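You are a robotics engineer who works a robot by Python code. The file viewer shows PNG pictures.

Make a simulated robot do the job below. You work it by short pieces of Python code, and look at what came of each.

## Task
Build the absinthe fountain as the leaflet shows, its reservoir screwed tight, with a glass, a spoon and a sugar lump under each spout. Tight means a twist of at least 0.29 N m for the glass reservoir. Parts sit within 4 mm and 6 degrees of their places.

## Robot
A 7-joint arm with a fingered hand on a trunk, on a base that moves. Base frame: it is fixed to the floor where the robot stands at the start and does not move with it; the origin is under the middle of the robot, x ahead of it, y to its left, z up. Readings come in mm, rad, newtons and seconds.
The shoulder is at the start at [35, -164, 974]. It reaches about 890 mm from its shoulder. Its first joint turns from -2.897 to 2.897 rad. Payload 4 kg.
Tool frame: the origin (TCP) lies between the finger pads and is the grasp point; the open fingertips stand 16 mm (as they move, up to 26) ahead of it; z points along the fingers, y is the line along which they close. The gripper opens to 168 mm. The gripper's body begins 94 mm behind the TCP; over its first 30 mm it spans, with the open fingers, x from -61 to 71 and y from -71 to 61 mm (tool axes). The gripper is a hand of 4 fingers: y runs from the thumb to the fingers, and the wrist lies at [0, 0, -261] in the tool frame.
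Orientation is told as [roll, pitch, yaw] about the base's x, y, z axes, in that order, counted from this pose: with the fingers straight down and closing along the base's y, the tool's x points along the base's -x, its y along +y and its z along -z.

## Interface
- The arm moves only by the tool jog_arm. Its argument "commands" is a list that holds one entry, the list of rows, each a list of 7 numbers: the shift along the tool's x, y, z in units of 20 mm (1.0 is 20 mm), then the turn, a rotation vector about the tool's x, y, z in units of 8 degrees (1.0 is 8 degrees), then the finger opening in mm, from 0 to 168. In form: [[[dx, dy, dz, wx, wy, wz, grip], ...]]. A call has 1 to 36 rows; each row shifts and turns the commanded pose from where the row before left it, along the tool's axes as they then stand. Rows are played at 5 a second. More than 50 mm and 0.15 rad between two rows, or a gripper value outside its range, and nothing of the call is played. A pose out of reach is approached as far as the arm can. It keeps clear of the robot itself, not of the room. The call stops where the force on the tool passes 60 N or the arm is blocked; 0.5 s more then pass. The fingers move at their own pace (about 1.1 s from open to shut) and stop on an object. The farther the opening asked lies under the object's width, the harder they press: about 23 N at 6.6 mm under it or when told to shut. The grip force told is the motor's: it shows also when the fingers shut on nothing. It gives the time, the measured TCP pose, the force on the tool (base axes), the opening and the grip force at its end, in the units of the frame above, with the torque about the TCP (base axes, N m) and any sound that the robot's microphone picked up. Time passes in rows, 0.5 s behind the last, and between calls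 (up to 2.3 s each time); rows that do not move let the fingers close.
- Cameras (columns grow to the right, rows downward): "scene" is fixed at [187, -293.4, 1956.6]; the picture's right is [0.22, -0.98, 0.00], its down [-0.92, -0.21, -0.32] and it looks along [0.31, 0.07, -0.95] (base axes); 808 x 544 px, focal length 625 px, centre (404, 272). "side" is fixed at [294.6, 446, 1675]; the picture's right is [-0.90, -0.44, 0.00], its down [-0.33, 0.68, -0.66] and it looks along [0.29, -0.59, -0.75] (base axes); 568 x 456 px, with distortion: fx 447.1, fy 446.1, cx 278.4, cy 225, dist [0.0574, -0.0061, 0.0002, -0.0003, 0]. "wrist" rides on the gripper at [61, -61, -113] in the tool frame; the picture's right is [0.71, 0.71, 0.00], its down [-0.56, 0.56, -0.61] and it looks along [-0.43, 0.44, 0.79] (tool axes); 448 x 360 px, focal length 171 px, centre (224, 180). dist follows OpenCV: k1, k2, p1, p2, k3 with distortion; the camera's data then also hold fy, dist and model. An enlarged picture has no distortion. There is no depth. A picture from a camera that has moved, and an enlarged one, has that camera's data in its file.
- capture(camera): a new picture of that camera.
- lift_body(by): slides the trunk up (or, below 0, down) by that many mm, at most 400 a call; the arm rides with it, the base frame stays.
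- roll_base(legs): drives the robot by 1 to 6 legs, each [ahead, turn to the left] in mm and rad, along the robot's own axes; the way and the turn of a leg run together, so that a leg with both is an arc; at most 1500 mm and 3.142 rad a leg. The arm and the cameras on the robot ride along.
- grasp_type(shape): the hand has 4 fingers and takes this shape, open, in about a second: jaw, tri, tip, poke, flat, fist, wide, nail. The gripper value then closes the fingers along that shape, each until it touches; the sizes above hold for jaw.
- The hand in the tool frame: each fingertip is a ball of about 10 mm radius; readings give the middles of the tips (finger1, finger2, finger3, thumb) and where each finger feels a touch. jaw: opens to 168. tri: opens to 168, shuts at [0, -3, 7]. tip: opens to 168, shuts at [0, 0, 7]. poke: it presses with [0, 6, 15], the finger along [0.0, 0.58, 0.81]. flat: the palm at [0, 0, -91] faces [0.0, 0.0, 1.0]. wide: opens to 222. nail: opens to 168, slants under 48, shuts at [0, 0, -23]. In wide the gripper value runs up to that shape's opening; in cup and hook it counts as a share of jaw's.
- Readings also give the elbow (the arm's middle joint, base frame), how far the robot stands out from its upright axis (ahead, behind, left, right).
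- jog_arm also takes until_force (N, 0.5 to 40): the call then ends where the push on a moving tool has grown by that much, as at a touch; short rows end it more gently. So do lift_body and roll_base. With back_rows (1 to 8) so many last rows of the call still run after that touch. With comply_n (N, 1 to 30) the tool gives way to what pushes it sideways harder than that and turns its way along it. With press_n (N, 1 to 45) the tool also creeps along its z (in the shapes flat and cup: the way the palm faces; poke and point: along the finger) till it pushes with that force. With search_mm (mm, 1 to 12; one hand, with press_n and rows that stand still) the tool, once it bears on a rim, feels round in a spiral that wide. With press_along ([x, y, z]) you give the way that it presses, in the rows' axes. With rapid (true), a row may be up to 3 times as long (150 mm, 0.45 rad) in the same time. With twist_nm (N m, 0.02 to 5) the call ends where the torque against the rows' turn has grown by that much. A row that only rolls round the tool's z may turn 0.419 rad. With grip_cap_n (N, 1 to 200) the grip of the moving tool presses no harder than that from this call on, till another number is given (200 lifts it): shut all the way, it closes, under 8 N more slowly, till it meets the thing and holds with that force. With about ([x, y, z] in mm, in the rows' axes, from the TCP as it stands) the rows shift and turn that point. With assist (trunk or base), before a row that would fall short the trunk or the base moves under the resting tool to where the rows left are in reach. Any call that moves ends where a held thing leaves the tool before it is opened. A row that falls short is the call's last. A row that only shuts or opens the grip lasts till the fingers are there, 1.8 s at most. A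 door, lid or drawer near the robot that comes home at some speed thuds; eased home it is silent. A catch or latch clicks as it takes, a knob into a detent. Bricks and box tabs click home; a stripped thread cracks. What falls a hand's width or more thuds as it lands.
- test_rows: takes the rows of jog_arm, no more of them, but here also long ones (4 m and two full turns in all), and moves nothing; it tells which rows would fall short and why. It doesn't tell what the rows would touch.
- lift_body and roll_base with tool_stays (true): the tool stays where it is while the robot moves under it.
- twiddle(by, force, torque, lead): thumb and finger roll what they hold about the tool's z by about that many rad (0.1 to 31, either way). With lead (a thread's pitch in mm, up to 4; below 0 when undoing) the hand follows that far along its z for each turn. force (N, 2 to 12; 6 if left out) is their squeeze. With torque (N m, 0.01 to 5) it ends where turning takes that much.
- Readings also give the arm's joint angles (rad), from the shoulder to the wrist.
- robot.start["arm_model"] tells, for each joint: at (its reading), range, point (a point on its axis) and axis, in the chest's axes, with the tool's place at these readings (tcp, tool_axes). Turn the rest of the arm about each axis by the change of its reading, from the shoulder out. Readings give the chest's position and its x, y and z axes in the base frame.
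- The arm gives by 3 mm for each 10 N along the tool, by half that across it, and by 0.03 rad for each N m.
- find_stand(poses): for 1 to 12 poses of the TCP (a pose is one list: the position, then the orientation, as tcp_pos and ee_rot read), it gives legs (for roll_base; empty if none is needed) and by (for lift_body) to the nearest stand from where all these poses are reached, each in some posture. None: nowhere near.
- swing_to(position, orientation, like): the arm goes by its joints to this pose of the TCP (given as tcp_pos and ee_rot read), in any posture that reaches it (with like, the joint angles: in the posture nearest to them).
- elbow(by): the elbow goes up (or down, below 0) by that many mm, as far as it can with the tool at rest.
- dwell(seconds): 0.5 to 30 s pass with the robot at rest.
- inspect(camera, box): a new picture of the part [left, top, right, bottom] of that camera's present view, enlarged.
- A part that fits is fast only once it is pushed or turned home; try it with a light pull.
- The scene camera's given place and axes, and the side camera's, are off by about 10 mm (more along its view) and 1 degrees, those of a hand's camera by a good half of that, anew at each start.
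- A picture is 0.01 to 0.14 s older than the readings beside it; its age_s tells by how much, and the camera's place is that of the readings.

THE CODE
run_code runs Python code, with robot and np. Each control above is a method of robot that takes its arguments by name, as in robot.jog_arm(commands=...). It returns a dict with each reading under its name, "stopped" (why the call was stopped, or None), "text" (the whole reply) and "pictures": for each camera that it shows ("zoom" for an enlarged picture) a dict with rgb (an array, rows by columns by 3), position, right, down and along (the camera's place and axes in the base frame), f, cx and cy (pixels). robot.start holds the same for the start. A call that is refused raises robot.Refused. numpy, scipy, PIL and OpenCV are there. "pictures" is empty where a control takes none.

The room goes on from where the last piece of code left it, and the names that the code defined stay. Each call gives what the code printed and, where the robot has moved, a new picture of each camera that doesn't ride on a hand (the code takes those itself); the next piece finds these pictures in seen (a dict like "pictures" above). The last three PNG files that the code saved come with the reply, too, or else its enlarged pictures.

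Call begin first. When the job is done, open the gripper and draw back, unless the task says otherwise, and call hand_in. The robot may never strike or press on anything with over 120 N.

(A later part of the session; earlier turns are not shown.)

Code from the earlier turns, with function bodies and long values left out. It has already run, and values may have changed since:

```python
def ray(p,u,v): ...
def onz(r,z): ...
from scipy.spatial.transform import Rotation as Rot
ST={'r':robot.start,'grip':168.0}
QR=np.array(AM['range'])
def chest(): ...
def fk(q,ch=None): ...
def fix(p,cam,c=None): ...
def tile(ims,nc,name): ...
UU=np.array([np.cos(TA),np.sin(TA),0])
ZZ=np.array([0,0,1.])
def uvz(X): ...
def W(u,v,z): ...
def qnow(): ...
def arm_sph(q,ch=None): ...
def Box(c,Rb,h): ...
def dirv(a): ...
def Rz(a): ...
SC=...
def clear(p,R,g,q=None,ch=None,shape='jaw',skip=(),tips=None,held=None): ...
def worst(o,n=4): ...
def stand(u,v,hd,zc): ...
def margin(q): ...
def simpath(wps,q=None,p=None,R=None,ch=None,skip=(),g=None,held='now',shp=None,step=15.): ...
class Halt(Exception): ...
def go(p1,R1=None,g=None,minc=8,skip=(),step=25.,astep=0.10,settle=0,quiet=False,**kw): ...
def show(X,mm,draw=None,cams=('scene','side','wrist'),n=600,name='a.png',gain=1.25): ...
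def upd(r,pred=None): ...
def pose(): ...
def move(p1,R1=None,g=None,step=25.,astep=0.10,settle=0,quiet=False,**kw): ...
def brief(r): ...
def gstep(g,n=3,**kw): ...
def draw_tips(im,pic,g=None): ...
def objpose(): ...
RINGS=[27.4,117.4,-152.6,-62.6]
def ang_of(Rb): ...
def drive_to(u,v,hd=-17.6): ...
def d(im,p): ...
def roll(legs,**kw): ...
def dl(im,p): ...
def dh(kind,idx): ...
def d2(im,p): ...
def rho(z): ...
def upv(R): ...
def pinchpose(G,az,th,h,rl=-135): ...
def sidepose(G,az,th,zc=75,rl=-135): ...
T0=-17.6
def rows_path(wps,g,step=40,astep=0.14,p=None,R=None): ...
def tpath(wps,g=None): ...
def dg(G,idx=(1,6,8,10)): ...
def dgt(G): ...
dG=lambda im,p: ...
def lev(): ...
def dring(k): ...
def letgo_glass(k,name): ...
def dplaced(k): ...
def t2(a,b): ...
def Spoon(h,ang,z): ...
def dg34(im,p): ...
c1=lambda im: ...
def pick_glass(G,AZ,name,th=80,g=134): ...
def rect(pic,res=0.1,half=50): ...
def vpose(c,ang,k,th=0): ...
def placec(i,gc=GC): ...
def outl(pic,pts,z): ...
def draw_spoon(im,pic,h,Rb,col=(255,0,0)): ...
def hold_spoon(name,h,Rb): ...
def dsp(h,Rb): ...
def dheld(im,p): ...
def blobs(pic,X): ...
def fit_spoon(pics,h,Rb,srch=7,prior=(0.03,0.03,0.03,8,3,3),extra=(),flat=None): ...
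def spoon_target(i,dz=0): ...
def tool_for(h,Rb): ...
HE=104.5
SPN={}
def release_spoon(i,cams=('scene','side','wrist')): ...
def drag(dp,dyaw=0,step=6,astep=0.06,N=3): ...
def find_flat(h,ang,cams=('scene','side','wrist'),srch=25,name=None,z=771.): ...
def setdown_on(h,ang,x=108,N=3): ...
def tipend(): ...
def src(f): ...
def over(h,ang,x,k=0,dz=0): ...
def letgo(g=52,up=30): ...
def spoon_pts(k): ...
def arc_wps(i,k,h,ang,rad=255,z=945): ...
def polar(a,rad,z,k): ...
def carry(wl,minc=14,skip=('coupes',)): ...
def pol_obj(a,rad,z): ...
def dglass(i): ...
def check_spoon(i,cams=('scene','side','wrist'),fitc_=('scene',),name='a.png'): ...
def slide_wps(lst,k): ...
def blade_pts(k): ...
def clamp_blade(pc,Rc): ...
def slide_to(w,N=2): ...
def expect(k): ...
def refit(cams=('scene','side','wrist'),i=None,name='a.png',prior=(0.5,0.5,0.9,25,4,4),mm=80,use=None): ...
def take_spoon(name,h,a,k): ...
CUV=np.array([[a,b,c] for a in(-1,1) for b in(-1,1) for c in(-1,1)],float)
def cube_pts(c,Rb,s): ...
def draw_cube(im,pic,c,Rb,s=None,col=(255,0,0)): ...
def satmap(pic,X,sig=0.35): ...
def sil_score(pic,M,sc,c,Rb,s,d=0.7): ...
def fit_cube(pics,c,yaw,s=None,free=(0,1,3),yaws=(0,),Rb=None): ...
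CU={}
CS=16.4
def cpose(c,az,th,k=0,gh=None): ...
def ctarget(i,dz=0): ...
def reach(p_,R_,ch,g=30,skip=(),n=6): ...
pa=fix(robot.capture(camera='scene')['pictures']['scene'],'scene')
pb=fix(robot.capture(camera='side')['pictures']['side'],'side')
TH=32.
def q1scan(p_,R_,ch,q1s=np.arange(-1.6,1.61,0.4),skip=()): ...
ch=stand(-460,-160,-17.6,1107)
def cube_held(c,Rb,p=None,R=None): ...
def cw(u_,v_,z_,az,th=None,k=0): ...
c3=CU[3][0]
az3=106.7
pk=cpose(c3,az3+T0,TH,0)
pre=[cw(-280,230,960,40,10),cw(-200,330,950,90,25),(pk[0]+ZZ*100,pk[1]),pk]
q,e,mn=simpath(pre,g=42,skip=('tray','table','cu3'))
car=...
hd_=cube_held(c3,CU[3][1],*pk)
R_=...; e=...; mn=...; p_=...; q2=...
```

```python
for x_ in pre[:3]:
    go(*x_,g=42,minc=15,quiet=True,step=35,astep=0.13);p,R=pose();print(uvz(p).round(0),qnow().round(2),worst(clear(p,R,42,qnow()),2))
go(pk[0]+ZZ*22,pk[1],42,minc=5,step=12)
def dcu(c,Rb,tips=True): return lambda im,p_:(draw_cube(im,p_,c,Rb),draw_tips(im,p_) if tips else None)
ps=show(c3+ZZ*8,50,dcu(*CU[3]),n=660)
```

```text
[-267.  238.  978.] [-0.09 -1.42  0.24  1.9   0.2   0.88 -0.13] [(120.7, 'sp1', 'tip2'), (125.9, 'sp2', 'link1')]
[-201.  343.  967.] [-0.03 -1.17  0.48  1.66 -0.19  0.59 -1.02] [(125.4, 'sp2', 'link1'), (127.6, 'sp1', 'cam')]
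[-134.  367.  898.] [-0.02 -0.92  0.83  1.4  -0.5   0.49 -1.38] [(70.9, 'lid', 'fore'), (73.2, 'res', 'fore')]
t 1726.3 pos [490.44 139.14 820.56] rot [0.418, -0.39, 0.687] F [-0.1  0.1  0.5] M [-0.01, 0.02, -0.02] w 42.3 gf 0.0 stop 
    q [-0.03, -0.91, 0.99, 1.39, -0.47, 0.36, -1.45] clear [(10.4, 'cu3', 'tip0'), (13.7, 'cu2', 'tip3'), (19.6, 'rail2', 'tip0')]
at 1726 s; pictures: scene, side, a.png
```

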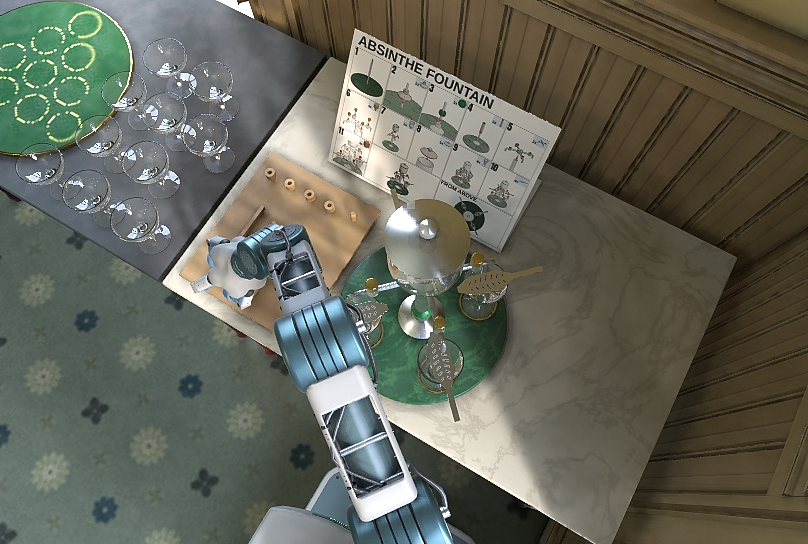

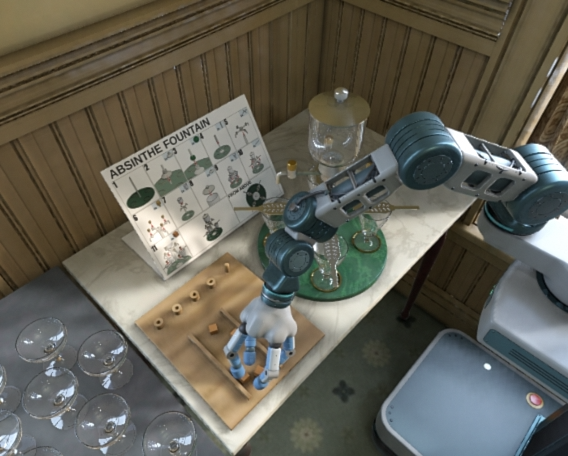

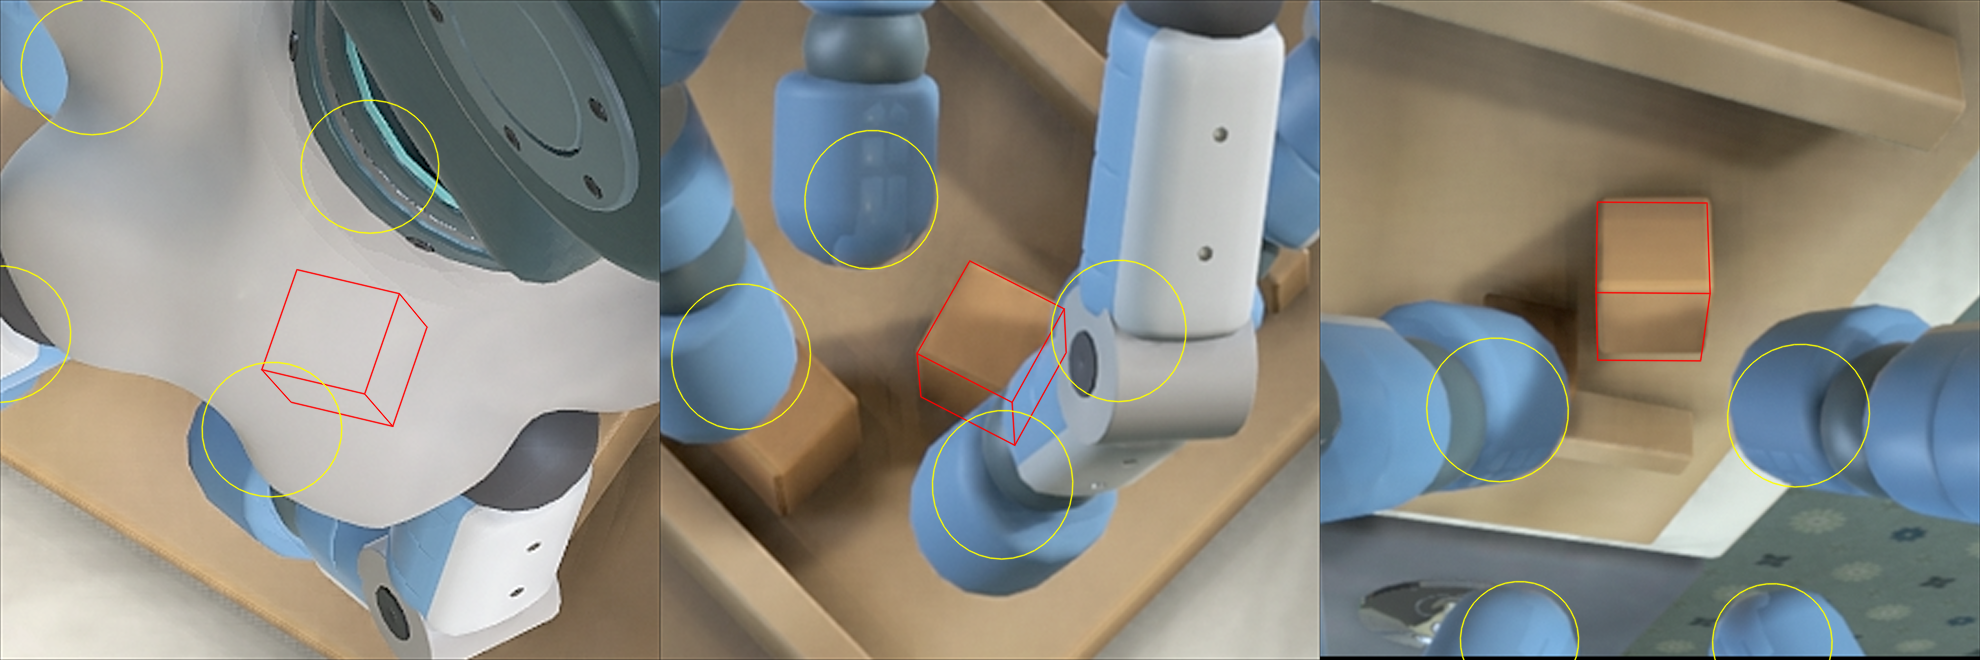

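```python
r=move(pk[0]+ZZ*10,pk[1],39,step=6,quiet=True)
r=move(pk[0]+ZZ*0.6,pk[1],39,step=2.5,until_force=2.5,settle=1);print(r.get('touch'),r['fingertips'])
ps=show(c3+ZZ*8,45,dcu(*CU[3]),cams=('side','wrist'),n=660,name='b.png')
r=gstep(30,2,grip_cap_n=7);r=gstep(21,3);brief(r)
ps=show(c3+ZZ*8,45,dcu(*CU[3]),cams=('side','wrist'),n=660)
```

```text
t 1729.4 pos [490.26 138.51 798.95] rot [0.417, -0.382, 0.688] F [ 0.   0.  -0.4] M [0.0, 0.01, 0.0] w 37.2 gf 0.1 stop 
None [[28.7, -0.9, 6.9], [0.3, 27.7, 6.4], [-29.0, -0.1, 6.3], [0.3, -28.8, 7.1]]
30 w 30.5 gf 3.8 F [0.4, 0.7, 0.9] tips [[22.7, 0.9, 6.0], [0.7, 17.0, 2.8], [-17.1, -0.1, 3.8], [-0.2, -23.2, 6.5]] touch [[16.6, -5.2, 5.5], None, None, [4.9, -17.0, 4.7]]
21 w 27.6 gf 6.8 F [0.8, 0.5, 0.5] tips [[21.8, 0.0, 6.0], [-0.3, 13.9, 3.7], [-14.2, 0.2, 2.7], [-0.2, -21.0, 6.2]] touch [[17.7, -4.4, 6.1], None, None, [4.9, -17.0, 6.2]]
t 1731.7 pos [490.29 138.54 799.07] rot [0.417, -0.382, 0.688] F [0.8 0.5 0.5] M [0.02, 0.0, 0.0] w 27.6 gf 6.8 stop
at 1732 s; pictures: scene, side, b.png, a.png
```

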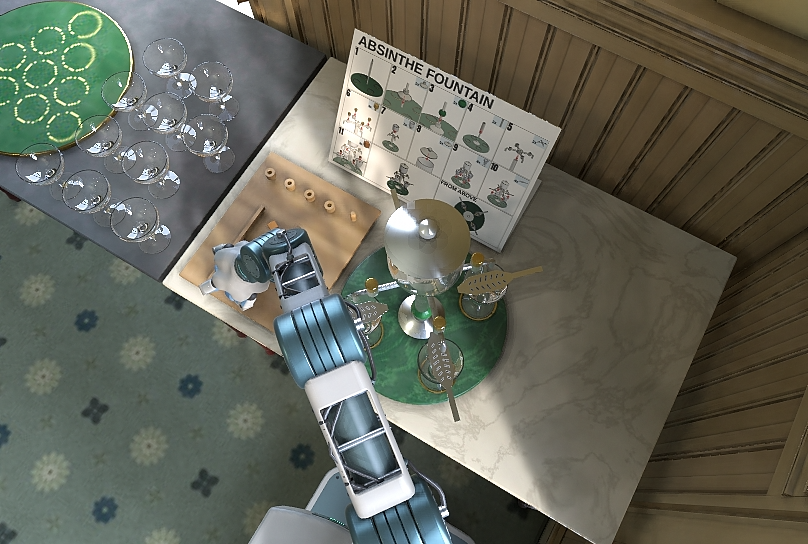

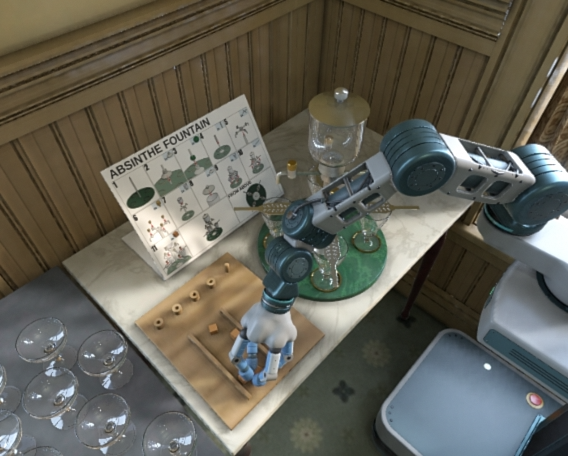

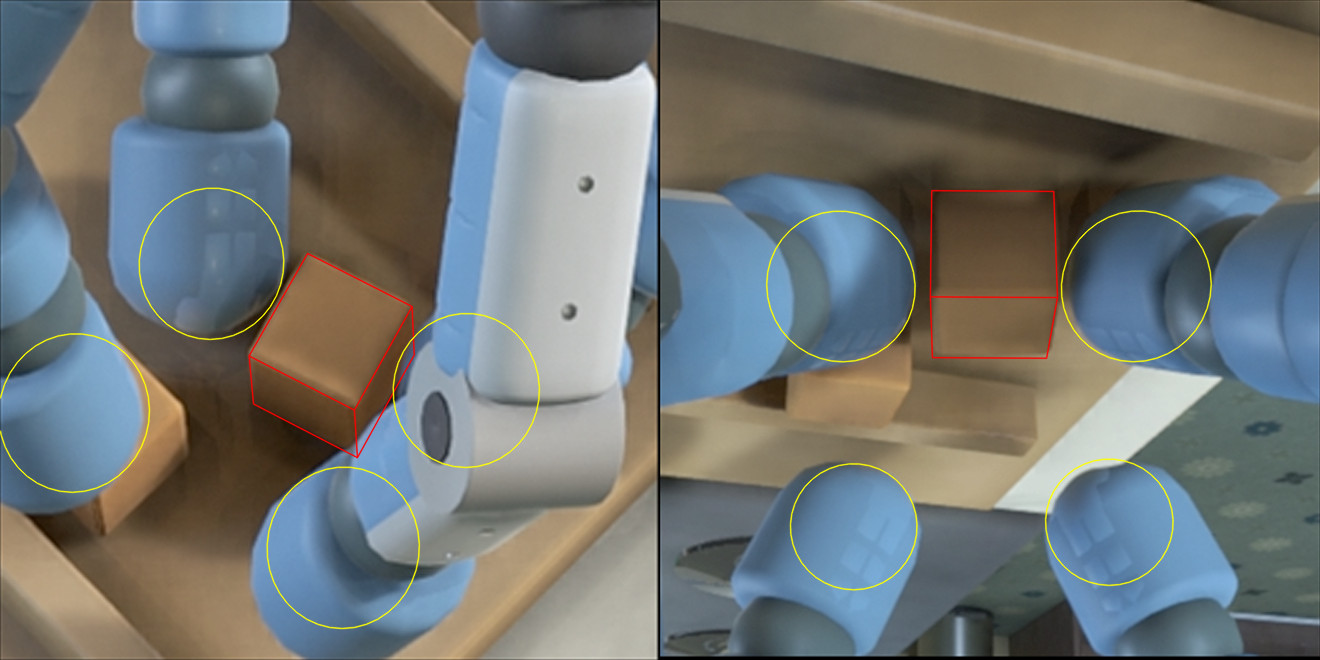

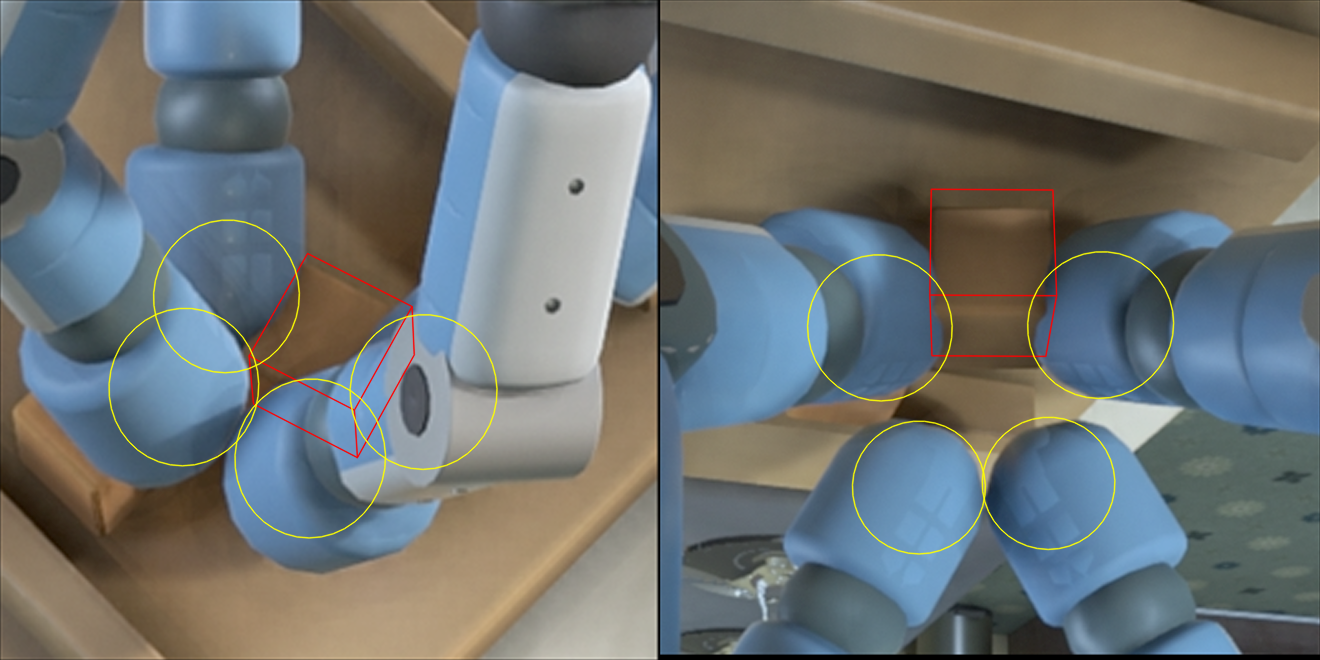

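```python
def hold_cube(name,c,Rb):
    p,R=pose();SC.pop(name,None);ST['held']=cube_held(c,Rb);ST['obj']=(R.T@(np.array(c)-p),R.T@Rb)
hold_cube('cu3',c3,Rz(az3+T0))
p,R=pose();r=move(p+ZZ*20,R,21,step=5,quiet=True);r=move(p+ZZ*70,R,21,step=12);print(r.get('touch'),r['fingertips'])
o,Ro=objpose()
ps=show(o,28,dcu(o,Ro,False),n=660,gain=1.6)
tile([p_['rgb'] for p_ in ps],3,'b.png')
```

```text
t 1734.2 pos [490.16 138.83 868.83] rot [0.417, -0.38, 0.688] F [-0.7 -0.3 -0.8] M [-0.02, 0.01, -0.02] w 27.3 gf 6.7 stop 
[[16.2, -5.1, 6.2], None, None, [4.7, -17.0, 6.3]] [[21.8, 0.0, 6.0], [-0.3, 13.9, 3.7], [-14.2, 0.2, 2.7], [-0.2, -21.0, 6.2]]
at 1734 s; pictures: scene, side, a.png, b.png
```

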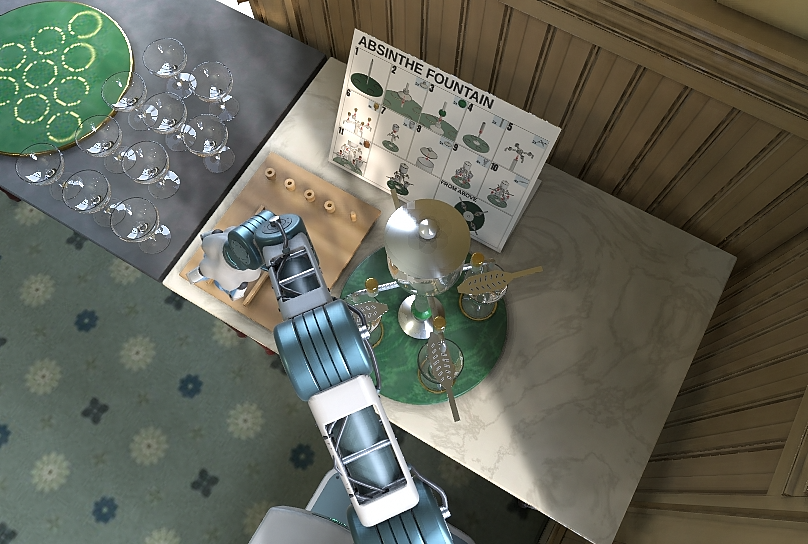

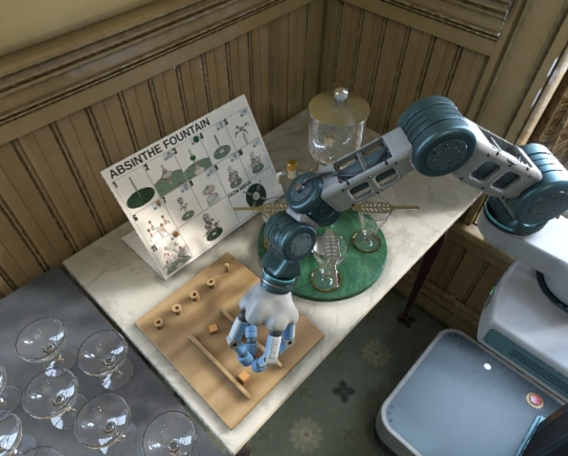

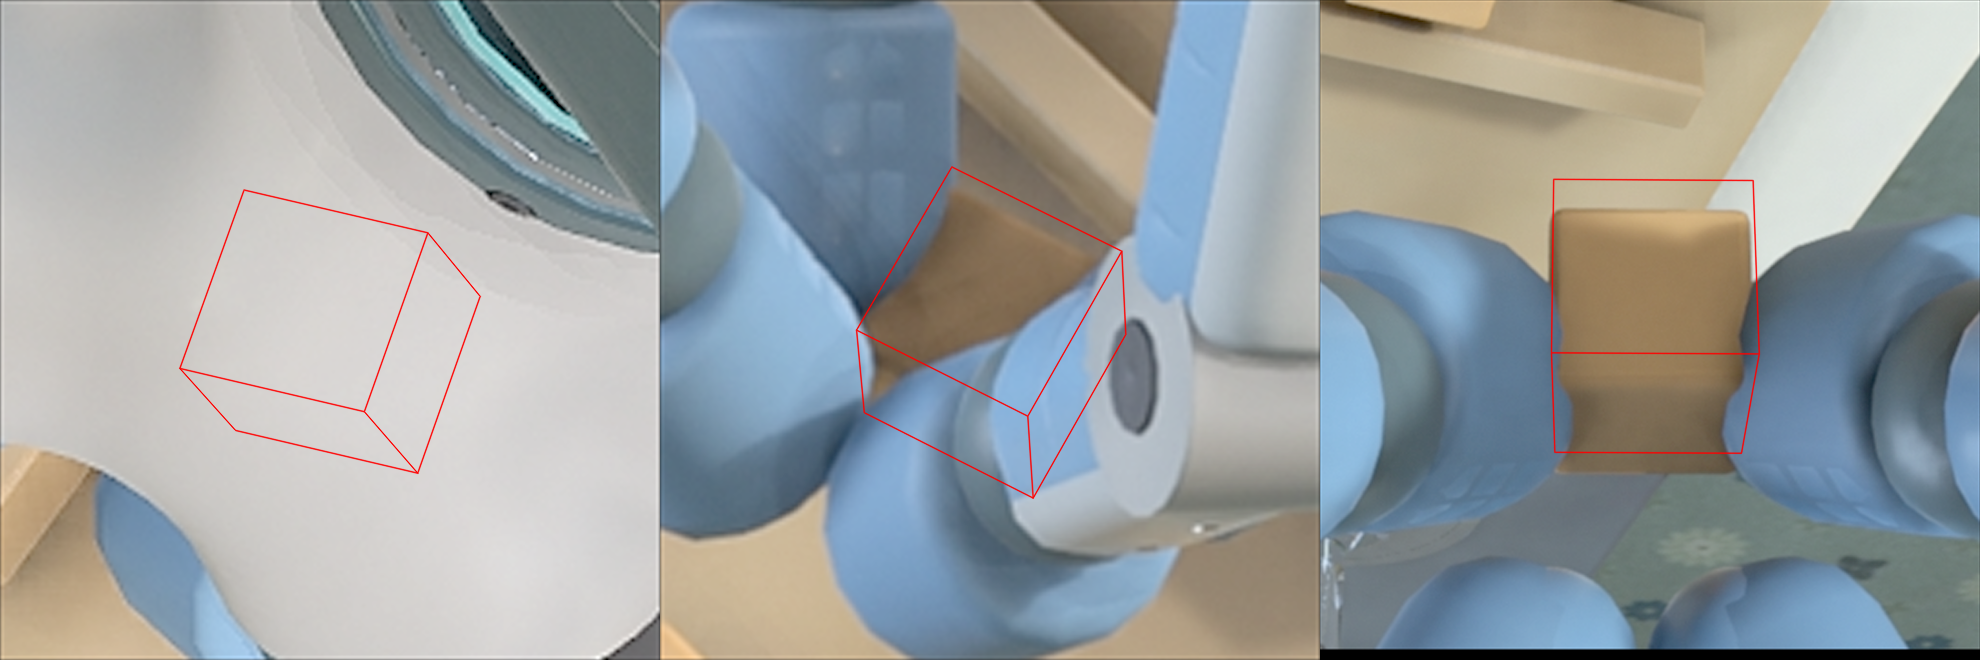

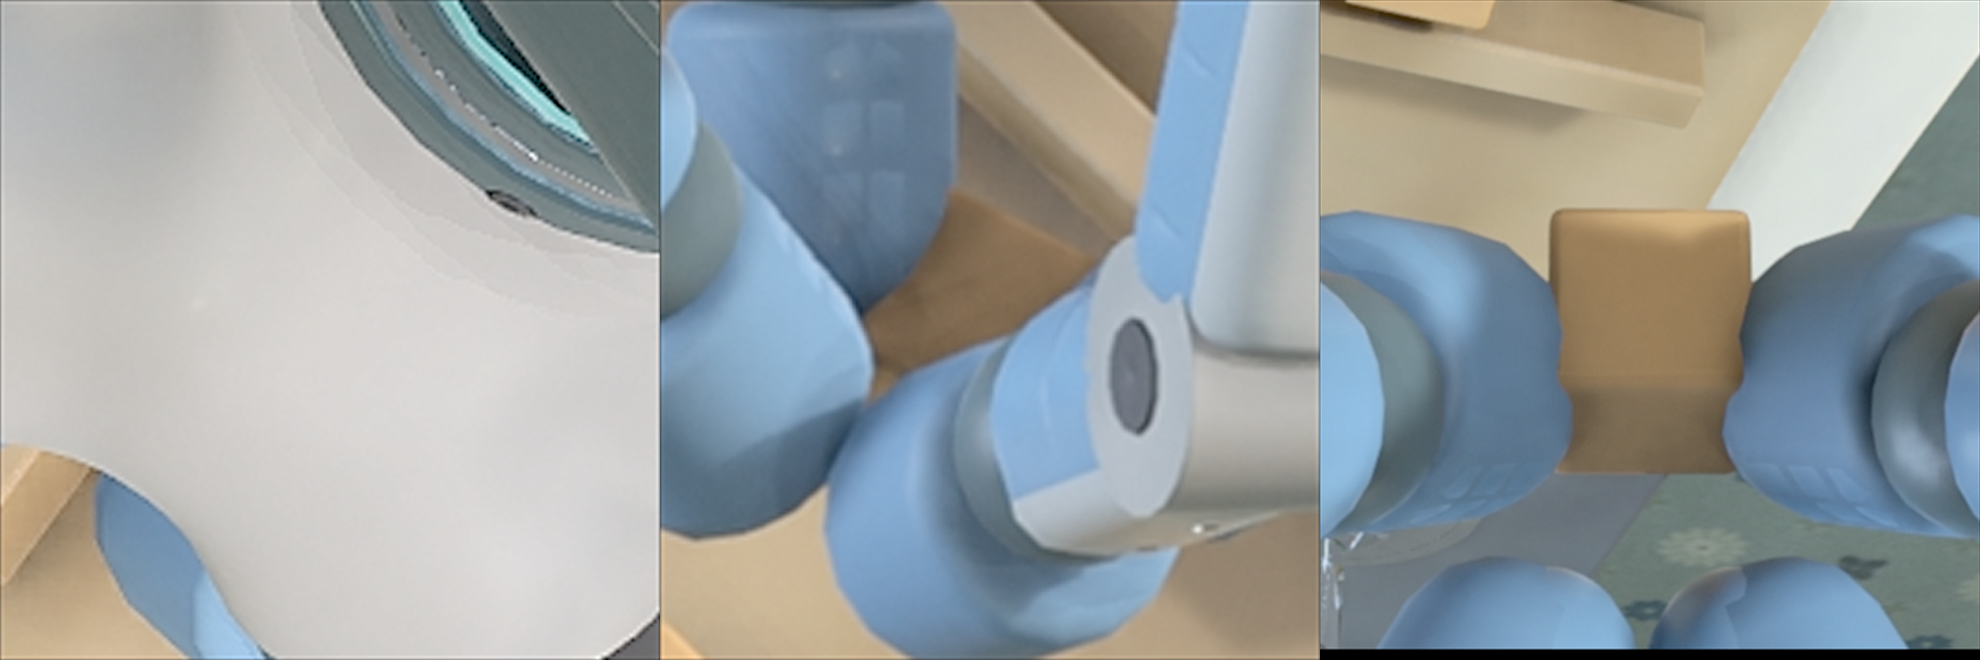

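```python
OBJ0=(ST['obj'][0].copy(),ST['obj'][1].copy())
def carryc(wl,minc=14,skip=('coupes',)):
    for w_ in wl:
        r=go(*w_,minc=minc,quiet=True,step=30,astep=0.11,skip=skip);p,R=pose()
        print(uvz(p).round(0),qnow().round(2),worst(clear(p,R,28,qnow(),held=ST['held'],skip=skip),2),r['grip_width'],r['grip_force'])
        t=r.get('touch')
        if ST['held'] is not None and (t is None or t[0] is None or t[3] is None): raise Halt('lost? %s'%t)
carryc([cw(-200,300,955,90),cw(-260,150,960,70),cw(-255,0,960,55),cw(-225,-130,960,55),cw(-140,-205,960,65),cw(-50,-220,960,78)],minc=20)
o,Ro=objpose();ps=show(o,28,dcu(o,Ro,False),n=660,gain=1.4)
```

```text
[-200.  311.  975.] [ 0.1  -1.24  0.36  1.85 -0.24  0.41 -1.05] [(110.1, 'sp1', 'cam'), (118.9, 'cross', 'cam')] 27.3 7.1
[-257.  161.  979.] [ 0.25 -1.71 -0.13  2.45  0.13  0.28 -0.62] [(92.2, 'sp1', 'tip3'), (132.5, 'gL', 'knuckle3')] 27.3 7.0
[-249.    9.  979.] [ 1.05 -2.23 -0.19  2.51  0.12  0.28 -0.63] [(104.6, 'sill', 'elbow'), (130.5, 'gL', 'tip2')] 27.3 7.6
[-219. -121.  980.] [ 1.63 -1.92 -0.12  2.45 -0.36  0.33 -1.25] [(68.3, 'sp2', 'tip3'), (76.3, 'sill', 'shoulder')] 26.6 6.9
[-135. -195.  980.] [ 1.56 -1.44  0.17  2.13 -0.64  0.55 -1.63] [(57.2, 'sp2', 'held'), (71.4, 'sill', 'elbow')] 27.4 7.3
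[ -48. -209.  979.] [ 1.37 -1.18  0.48  1.69 -0.82  0.77 -1.69] [(55.2, 'sill', 'elbow'), (86.4, 'rail', 'j5')] 27.7 7.2
at 1743 s; pictures: scene, side, a.png
```

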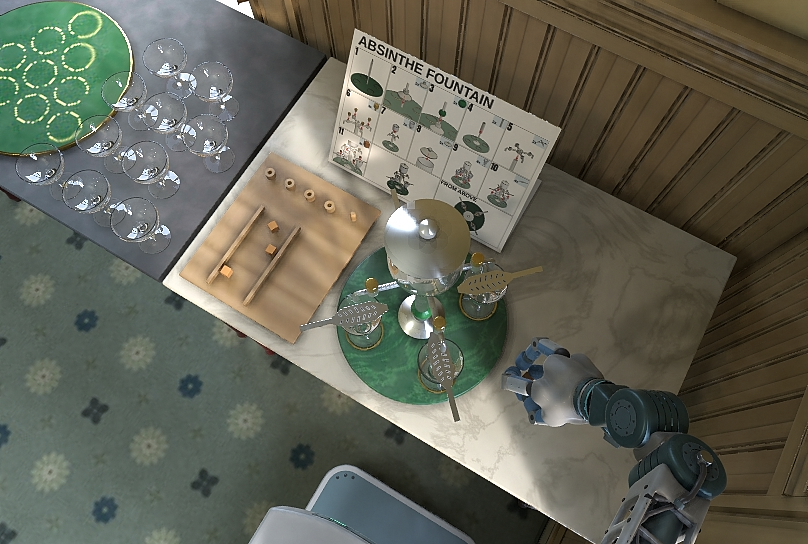

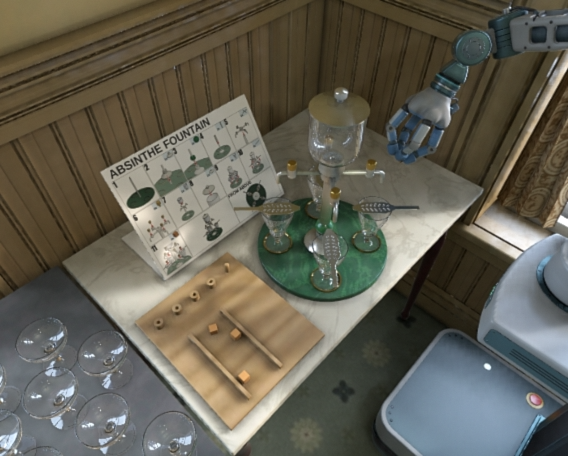

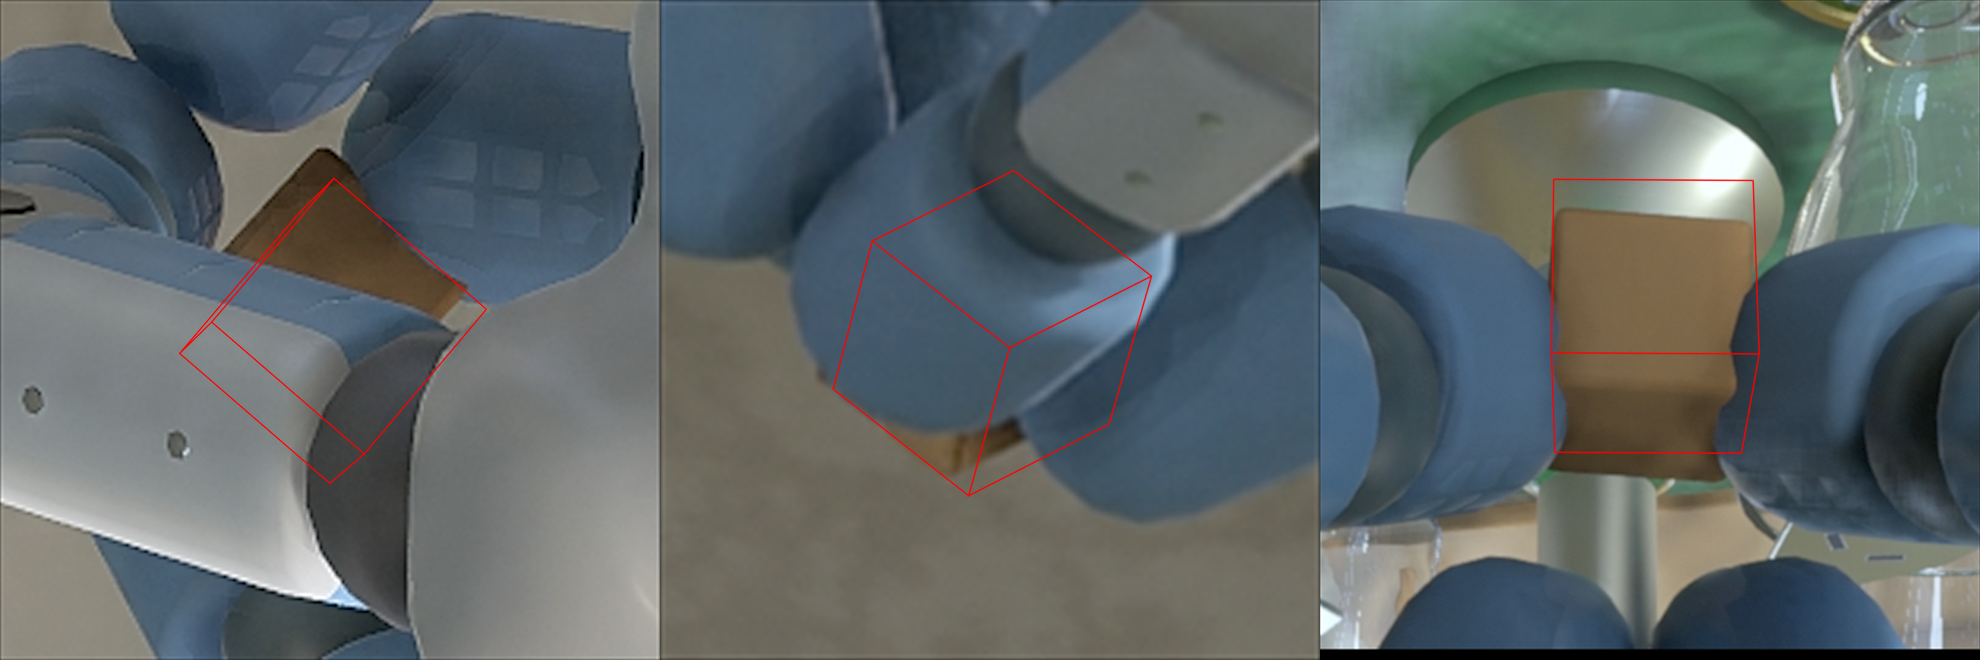

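```python
q=qnow();p,R=pose();print(worst(clear(p+UU*103,R,28,q,stand(-461,-161,-17.2,chest()[0][2]),held=ST['held']),3))
roll([(103,0)]);print(uvz(pose()[0]),qnow().round(2),ST['r'].get('touch'))
r=upd(robot.elbow(by=100));print(uvz(pose()[0]),qnow().round(2),r.get('touch'),r['fingertips'])
def capp(i,out,up): return cpose(ctarget(i,up)+dirv(RINGS[i])*out,RINGS[i]+180,TH,0)
app=[cw(90,-190,958,108),capp(3,70,30),capp(3,25,14),capp(3,4,5),capp(3,0,0.6)]
q2=qnow();p_,R_=pose()
for x_ in app:
    q2,e,mn=simpath([x_],q2,p_,R_,g=28);p_,R_=x_;print(q2.round(2),round(e,2),worst(mn,4))
print(tpath(app))
```

```text
[(57.6, 'sill', 'elbow'), (77.8, 'rail', 'j5'), (90.8, 'wallR', 'j5')]
base [-460.  -161.1  -17.4] stop None
[  57.2  -207.04  979.1 ] [ 1.37 -1.18  0.48  1.69 -0.82  0.77 -1.69] [[15.8, -5.1, 6.7], None, None, [5.2, -17.5, 6.1]]
[  56.98 -207.24  978.83] [ 0.64 -0.18  0.18  2.14 -0.81  0.79 -2.  ] [[16.2, -4.7, 5.5], None, None, [5.4, -16.5, 5.6]] [[22.8, 0.0, 4.3], [-0.3, 13.9, 3.7], [-14.2, -0.4, 2.4], [-0.7, -21.9, 6.3]]
[ 0.52 -0.17  0.52  1.67 -1.07  1.07 -2.08] 0.0 [(62.0, 'cross', 'tip2'), (63.6, 'sp3', 'tip3'), (73.0, 'gR', 'tip2'), (82.2, 'sp2', 'link1')]
[ 0.04  0.26  0.79  1.28 -1.47  1.3  -2.03] 0.11 [(30.2, 'sp3', 'held'), (33.7, 'cross', 'tip1'), (35.5, 'sp2', 'link1'), (39.6, 'gR', 'held')]
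[ 0.2  -0.04  0.73  1.43 -1.21  1.23 -2.18] 0.07 [(14.1, 'sp3', 'held'), (16.1, 'gR', 'held'), (17.2, 'cross', 'dist1'), (35.0, 'key3', 'knuckle1')]
[ 0.25 -0.15  0.66  1.58 -1.03  1.17 -2.32] 0.0 [(5.1, 'sp3', 'held'), (7.1, 'gR', 'held'), (18.9, 'cross', 'palm'), (25.6, 'key3', 'palm')]
[ 0.25 -0.17  0.65  1.61 -0.99  1.15 -2.35] 0.0 [(0.7, 'sp3', 'held'), (2.7, 'gR', 'held'), (12.9, 'cross', 'palm'), (21.5, 'key3', 'palm')]
('would fall short: row 3 (row 3: joint 5 at its end (1 is at the shoulder); short by 28.0 mm and 0.192 rad; another posture of the arm reaches the last pose; with assist the robot looks for a place from which the rows are in reach)', 6)
at 1747 s; pictures: scene, side
```

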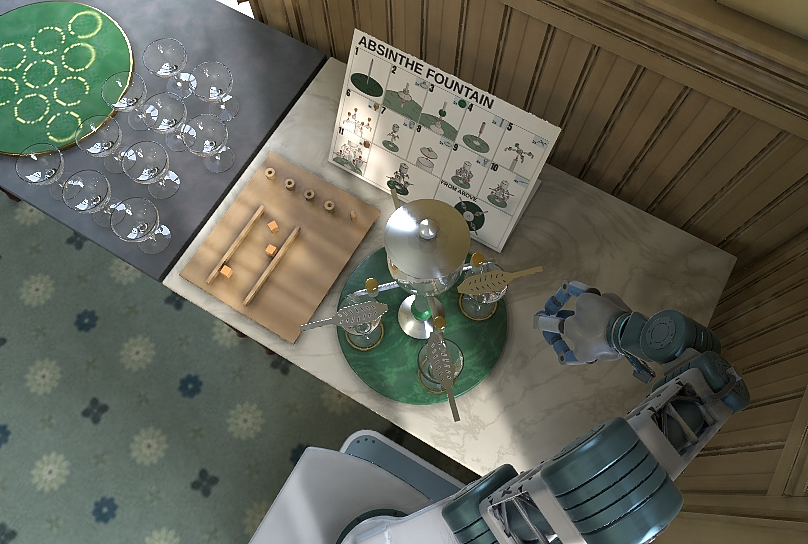

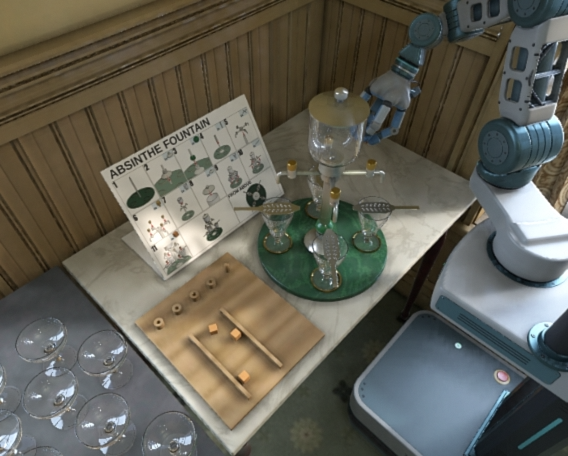

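```python
def capp(i,out,up,daz=0,th=None): return cpose(ctarget(i,up)+dirv(RINGS[i])*out,RINGS[i]+180+daz,TH if th is None else th,0)
app=[cw(90,-180,952,108),capp(3,58,22,-14,30),capp(3,22,13,-4,31),capp(3,4,5),capp(3,0,0.6)]
q2=qnow();p_,R_=pose()
for x_ in app:
    q2,e,mn=simpath([x_],q2,p_,R_,g=28);p_,R_=x_;print(q2.round(2),round(e,2),worst(mn,4))
print(tpath(app))
carryc(app[:3],minc=10)
o,Ro=objpose();ps=show(o+ZZ*20,90,lambda im,p_:(draw_cube(im,p_,o,Ro),draw_cube(im,p_,ctarget(3),Rz(RINGS[3]),col=(0,255,0))),n=660,gain=1.3)
```

```text
[ 0.51 -0.19  0.52  1.7  -1.03  1.05 -2.11] 0.0 [(53.2, 'cross', 'tip2'), (54.4, 'sp3', 'tip3'), (62.4, 'gR', 'held'), (81.0, 'sp2', 'link1')]
[ 0.35 -0.17  0.69  1.43 -1.13  1.14 -2.05] 0.0 [(18.2, 'cross', 'dist1'), (21.9, 'sp3', 'held'), (25.9, 'gR', 'held'), (42.3, 'key3', 'knuckle1')]
[ 0.36 -0.26  0.69  1.49 -1.1   1.16 -2.18] 0.0 [(13.0, 'sp3', 'held'), (13.5, 'cross', 'dist1'), (15.0, 'gR', 'held'), (30.9, 'key3', 'knuckle1')]
[ 0.36 -0.31  0.69  1.52 -1.08  1.16 -2.24] 0.0 [(5.1, 'sp3', 'held'), (7.1, 'gR', 'held'), (18.9, 'cross', 'palm'), (25.6, 'key3', 'palm')]
[ 0.38 -0.34  0.69  1.54 -1.04  1.14 -2.26] 0.0 [(0.7, 'sp3', 'held'), (2.7, 'gR', 'held'), (12.9, 'cross', 'palm'), (21.5, 'key3', 'palm')]
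('every row is in reach', 6)
[  86. -169.  972.] [ 0.52 -0.19  0.51  1.7  -1.03  1.05 -2.11] [(52.8, 'cross', 'tip2'), (55.1, 'sp3', 'tip3')] 27.4 7.3
[ 117. -113.  958.] [ 0.36 -0.18  0.69  1.44 -1.13  1.14 -2.05] [(18.7, 'cross', 'dist1'), (21.4, 'sp3', 'held')] 27.5 6.7
[ 89. -89. 949.] [ 0.36 -0.27  0.69  1.49 -1.1   1.16 -2.18] [(12.7, 'sp3', 'held'), (14.7, 'gR', 'held')] 27.5 7.1
at 1751 s; pictures: scene, side, a.png
```

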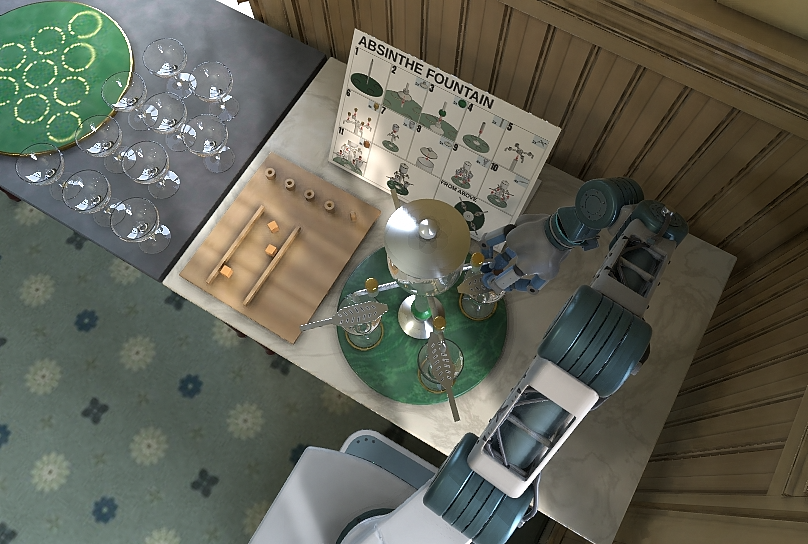

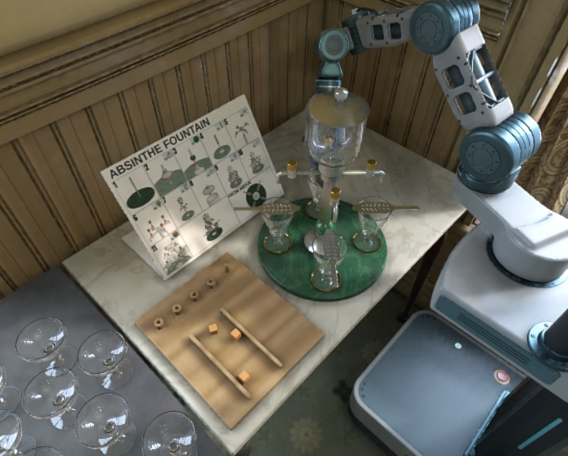

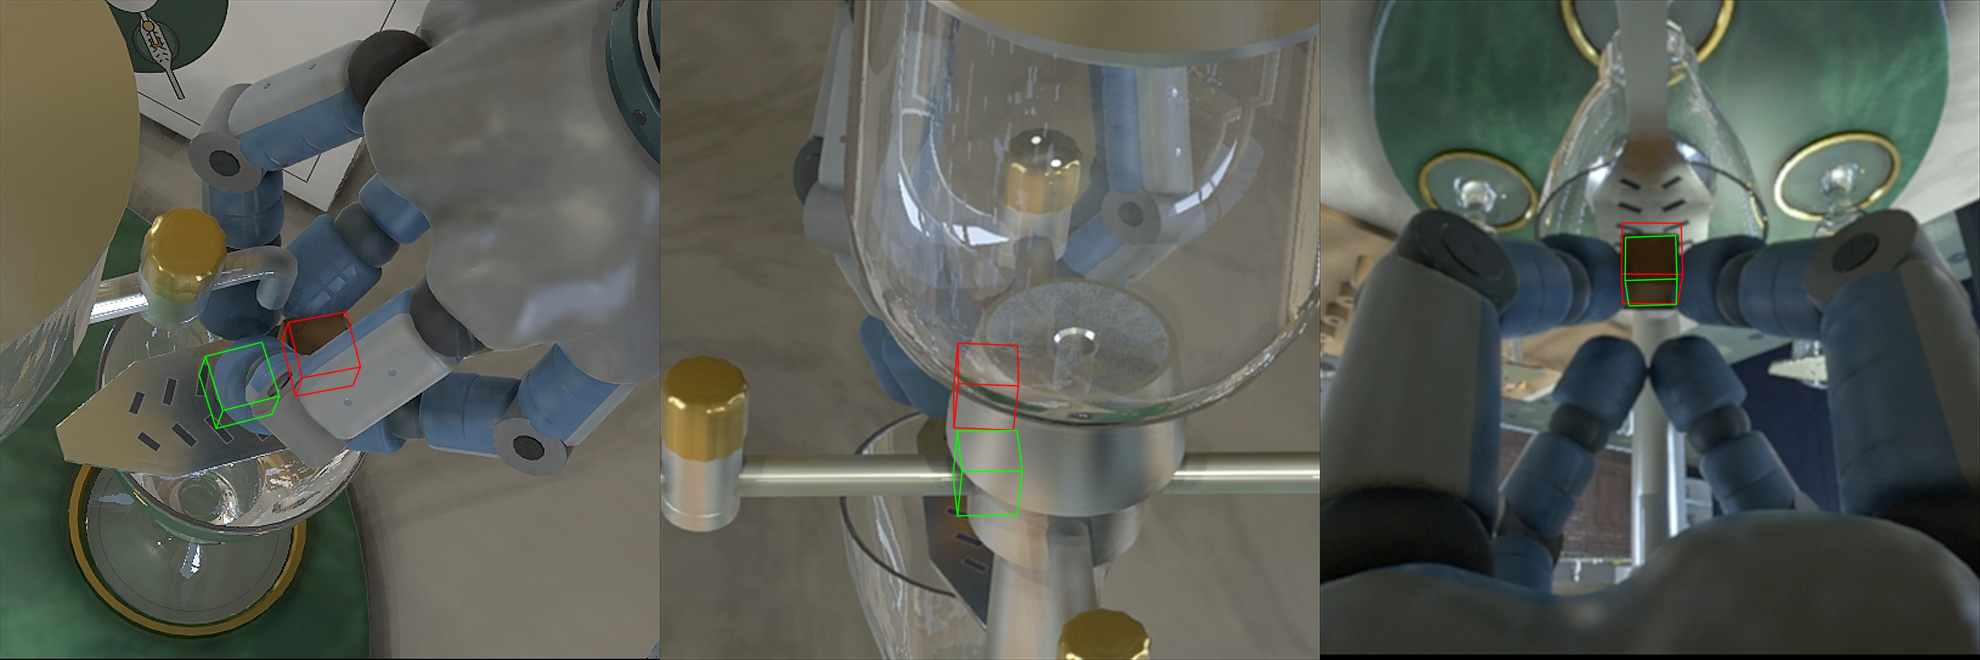

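```python
def cgoal(i,dz=0):
    h,Rb=SPN[i];c=h+Rb[:,0]*HE;t=ctarget(i,dz);t[:2]=(t[:2]+c[:2])/2;return t
def capp(i,out,up,daz=0,th=None): return cpose(cgoal(i,up)+dirv(RINGS[i])*out,RINGS[i]+180+daz,TH if th is None else th,0)
go(*capp(3,2,5),minc=3,step=6,astep=0.04)
def dplace(i):
    o,Ro=objpose()
    return lambda im,p_:(draw_cube(im,p_,o,Ro),draw_spoon(im,p_,*SPN[i],(0,255,0)))
o,Ro=objpose();ps=show(o,45,dplace(3),cams=('scene','wrist'),n=800,gain=1.5);print(ST['r'].get('touch'),ST['r']['fingertips'])
```

```text
t 1752.2 pos [ 555.64 -345.47  941.99] rot [0.415, -0.379, 1.185] F [ 0.7 -0.2 -0.7] M [0.02, 0.04, 0.02] w 27.5 gf 7.3 stop 
    q [0.37, -0.32, 0.68, 1.53, -1.06, 1.15, -2.24] clear [(5.1, 'sp3', 'held'), (7.1, 'gR', 'held'), (17.6, 'cross', 'palm')]
[[17.4, -5.2, 5.5], None, None, [4.8, -16.7, 6.3]] [[22.8, 0.0, 4.3], [-0.3, 13.9, 3.7], [-14.2, -0.4, 2.4], [-0.7, -21.9, 6.3]]
at 1752 s; pictures: scene, side, a.png
```

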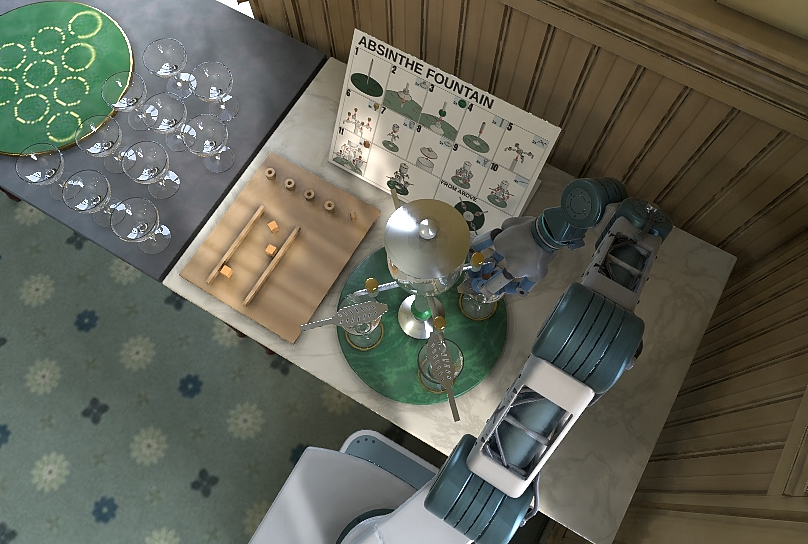

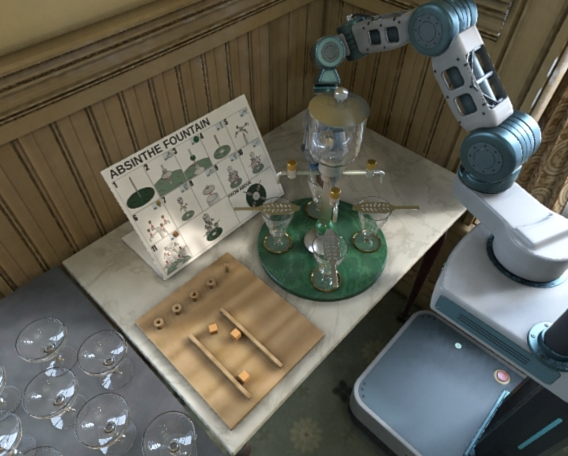

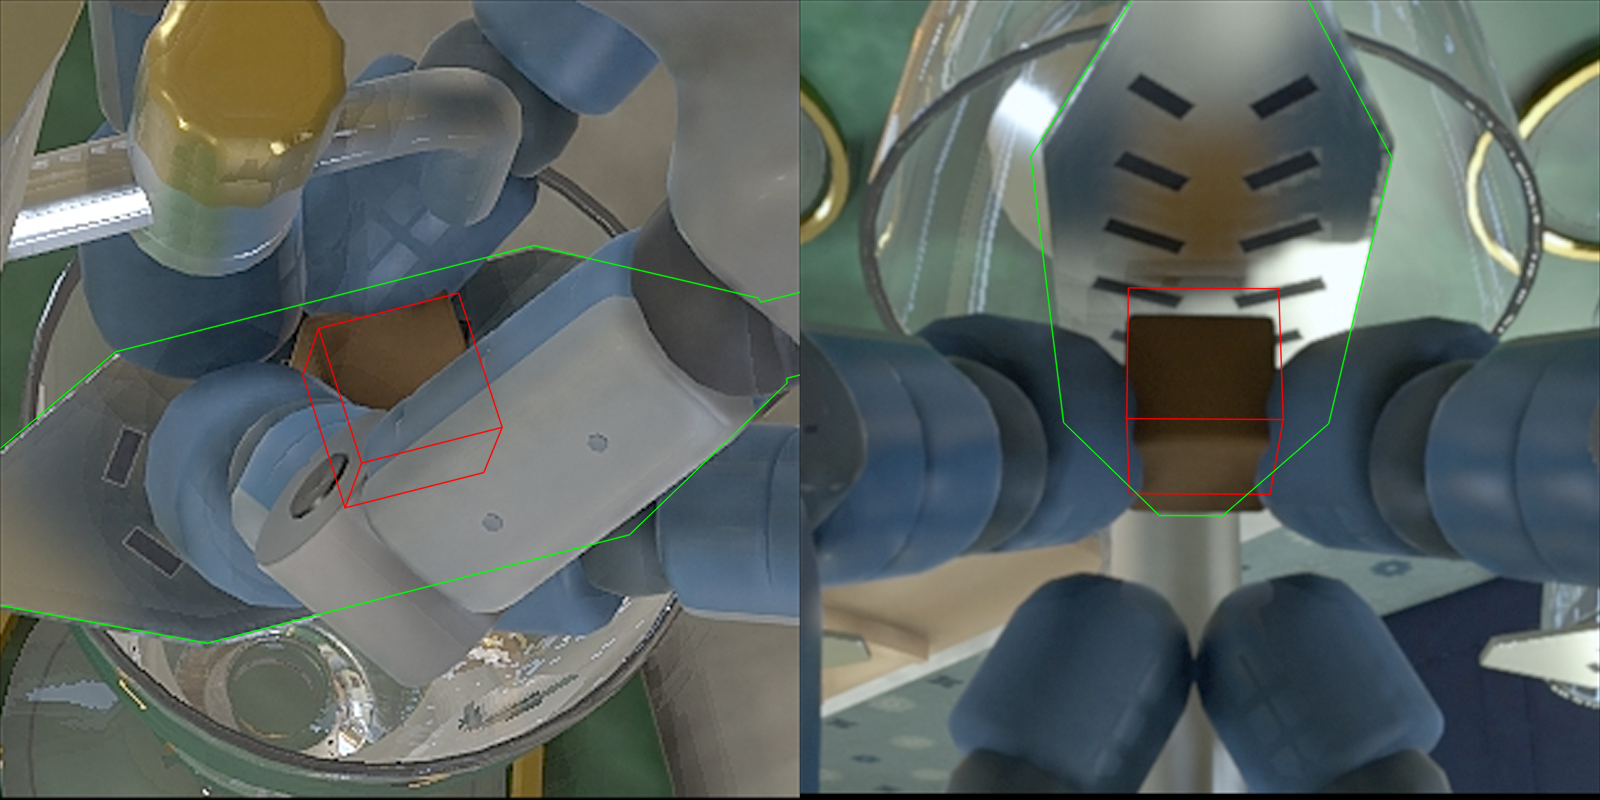

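```python
r=move(*capp(3,0,0.7),step=1.5,settle=1);print(r.get('touch'))
r=gstep(30,2);r=gstep(37,3)
ST['held']=None;SC['su3']=Box(cgoal(3),Rz(RINGS[3]),(CS/2,)*3)
ps=show(cgoal(3),45,lambda im,p_:(draw_cube(im,p_,cgoal(3),Rz(RINGS[3]),col=(0,255,0)),draw_spoon(im,p_,*SPN[3],(0,255,0))),cams=('scene','wrist'),n=800,gain=1.5)
```

```text
t 1753.8 pos [ 554.6  -343.65  937.66] rot [0.415, -0.379, 1.184] F [ 0.1 -0.5  0.3] M [0.01, 0.02, 0.01] w 27.5 gf 6.5 stop 
[[17.5, -5.3, 4.8], None, None, [4.8, -17.1, 6.3]]
30 w 29.3 gf 0.0 F [-0.6, 0.8, -0.8] tips [[24.0, 0.4, 6.3], [-0.3, 13.9, 3.7], [-14.2, -0.4, 2.4], [0.3, -22.9, 6.2]] touch [[17.9, -6.2, 6.0], None, None, [5.4, -17.4, 6.1]]
37 w 37.9 gf 0.1 F [-0.2, 0.1, -0.4] tips [[28.1, 0.1, 7.4], [-0.5, 26.4, 6.0], [-26.4, 0.1, 6.2], [0.8, -27.6, 6.0]] touch None
at 1755 s; pictures: scene, side, a.png
```

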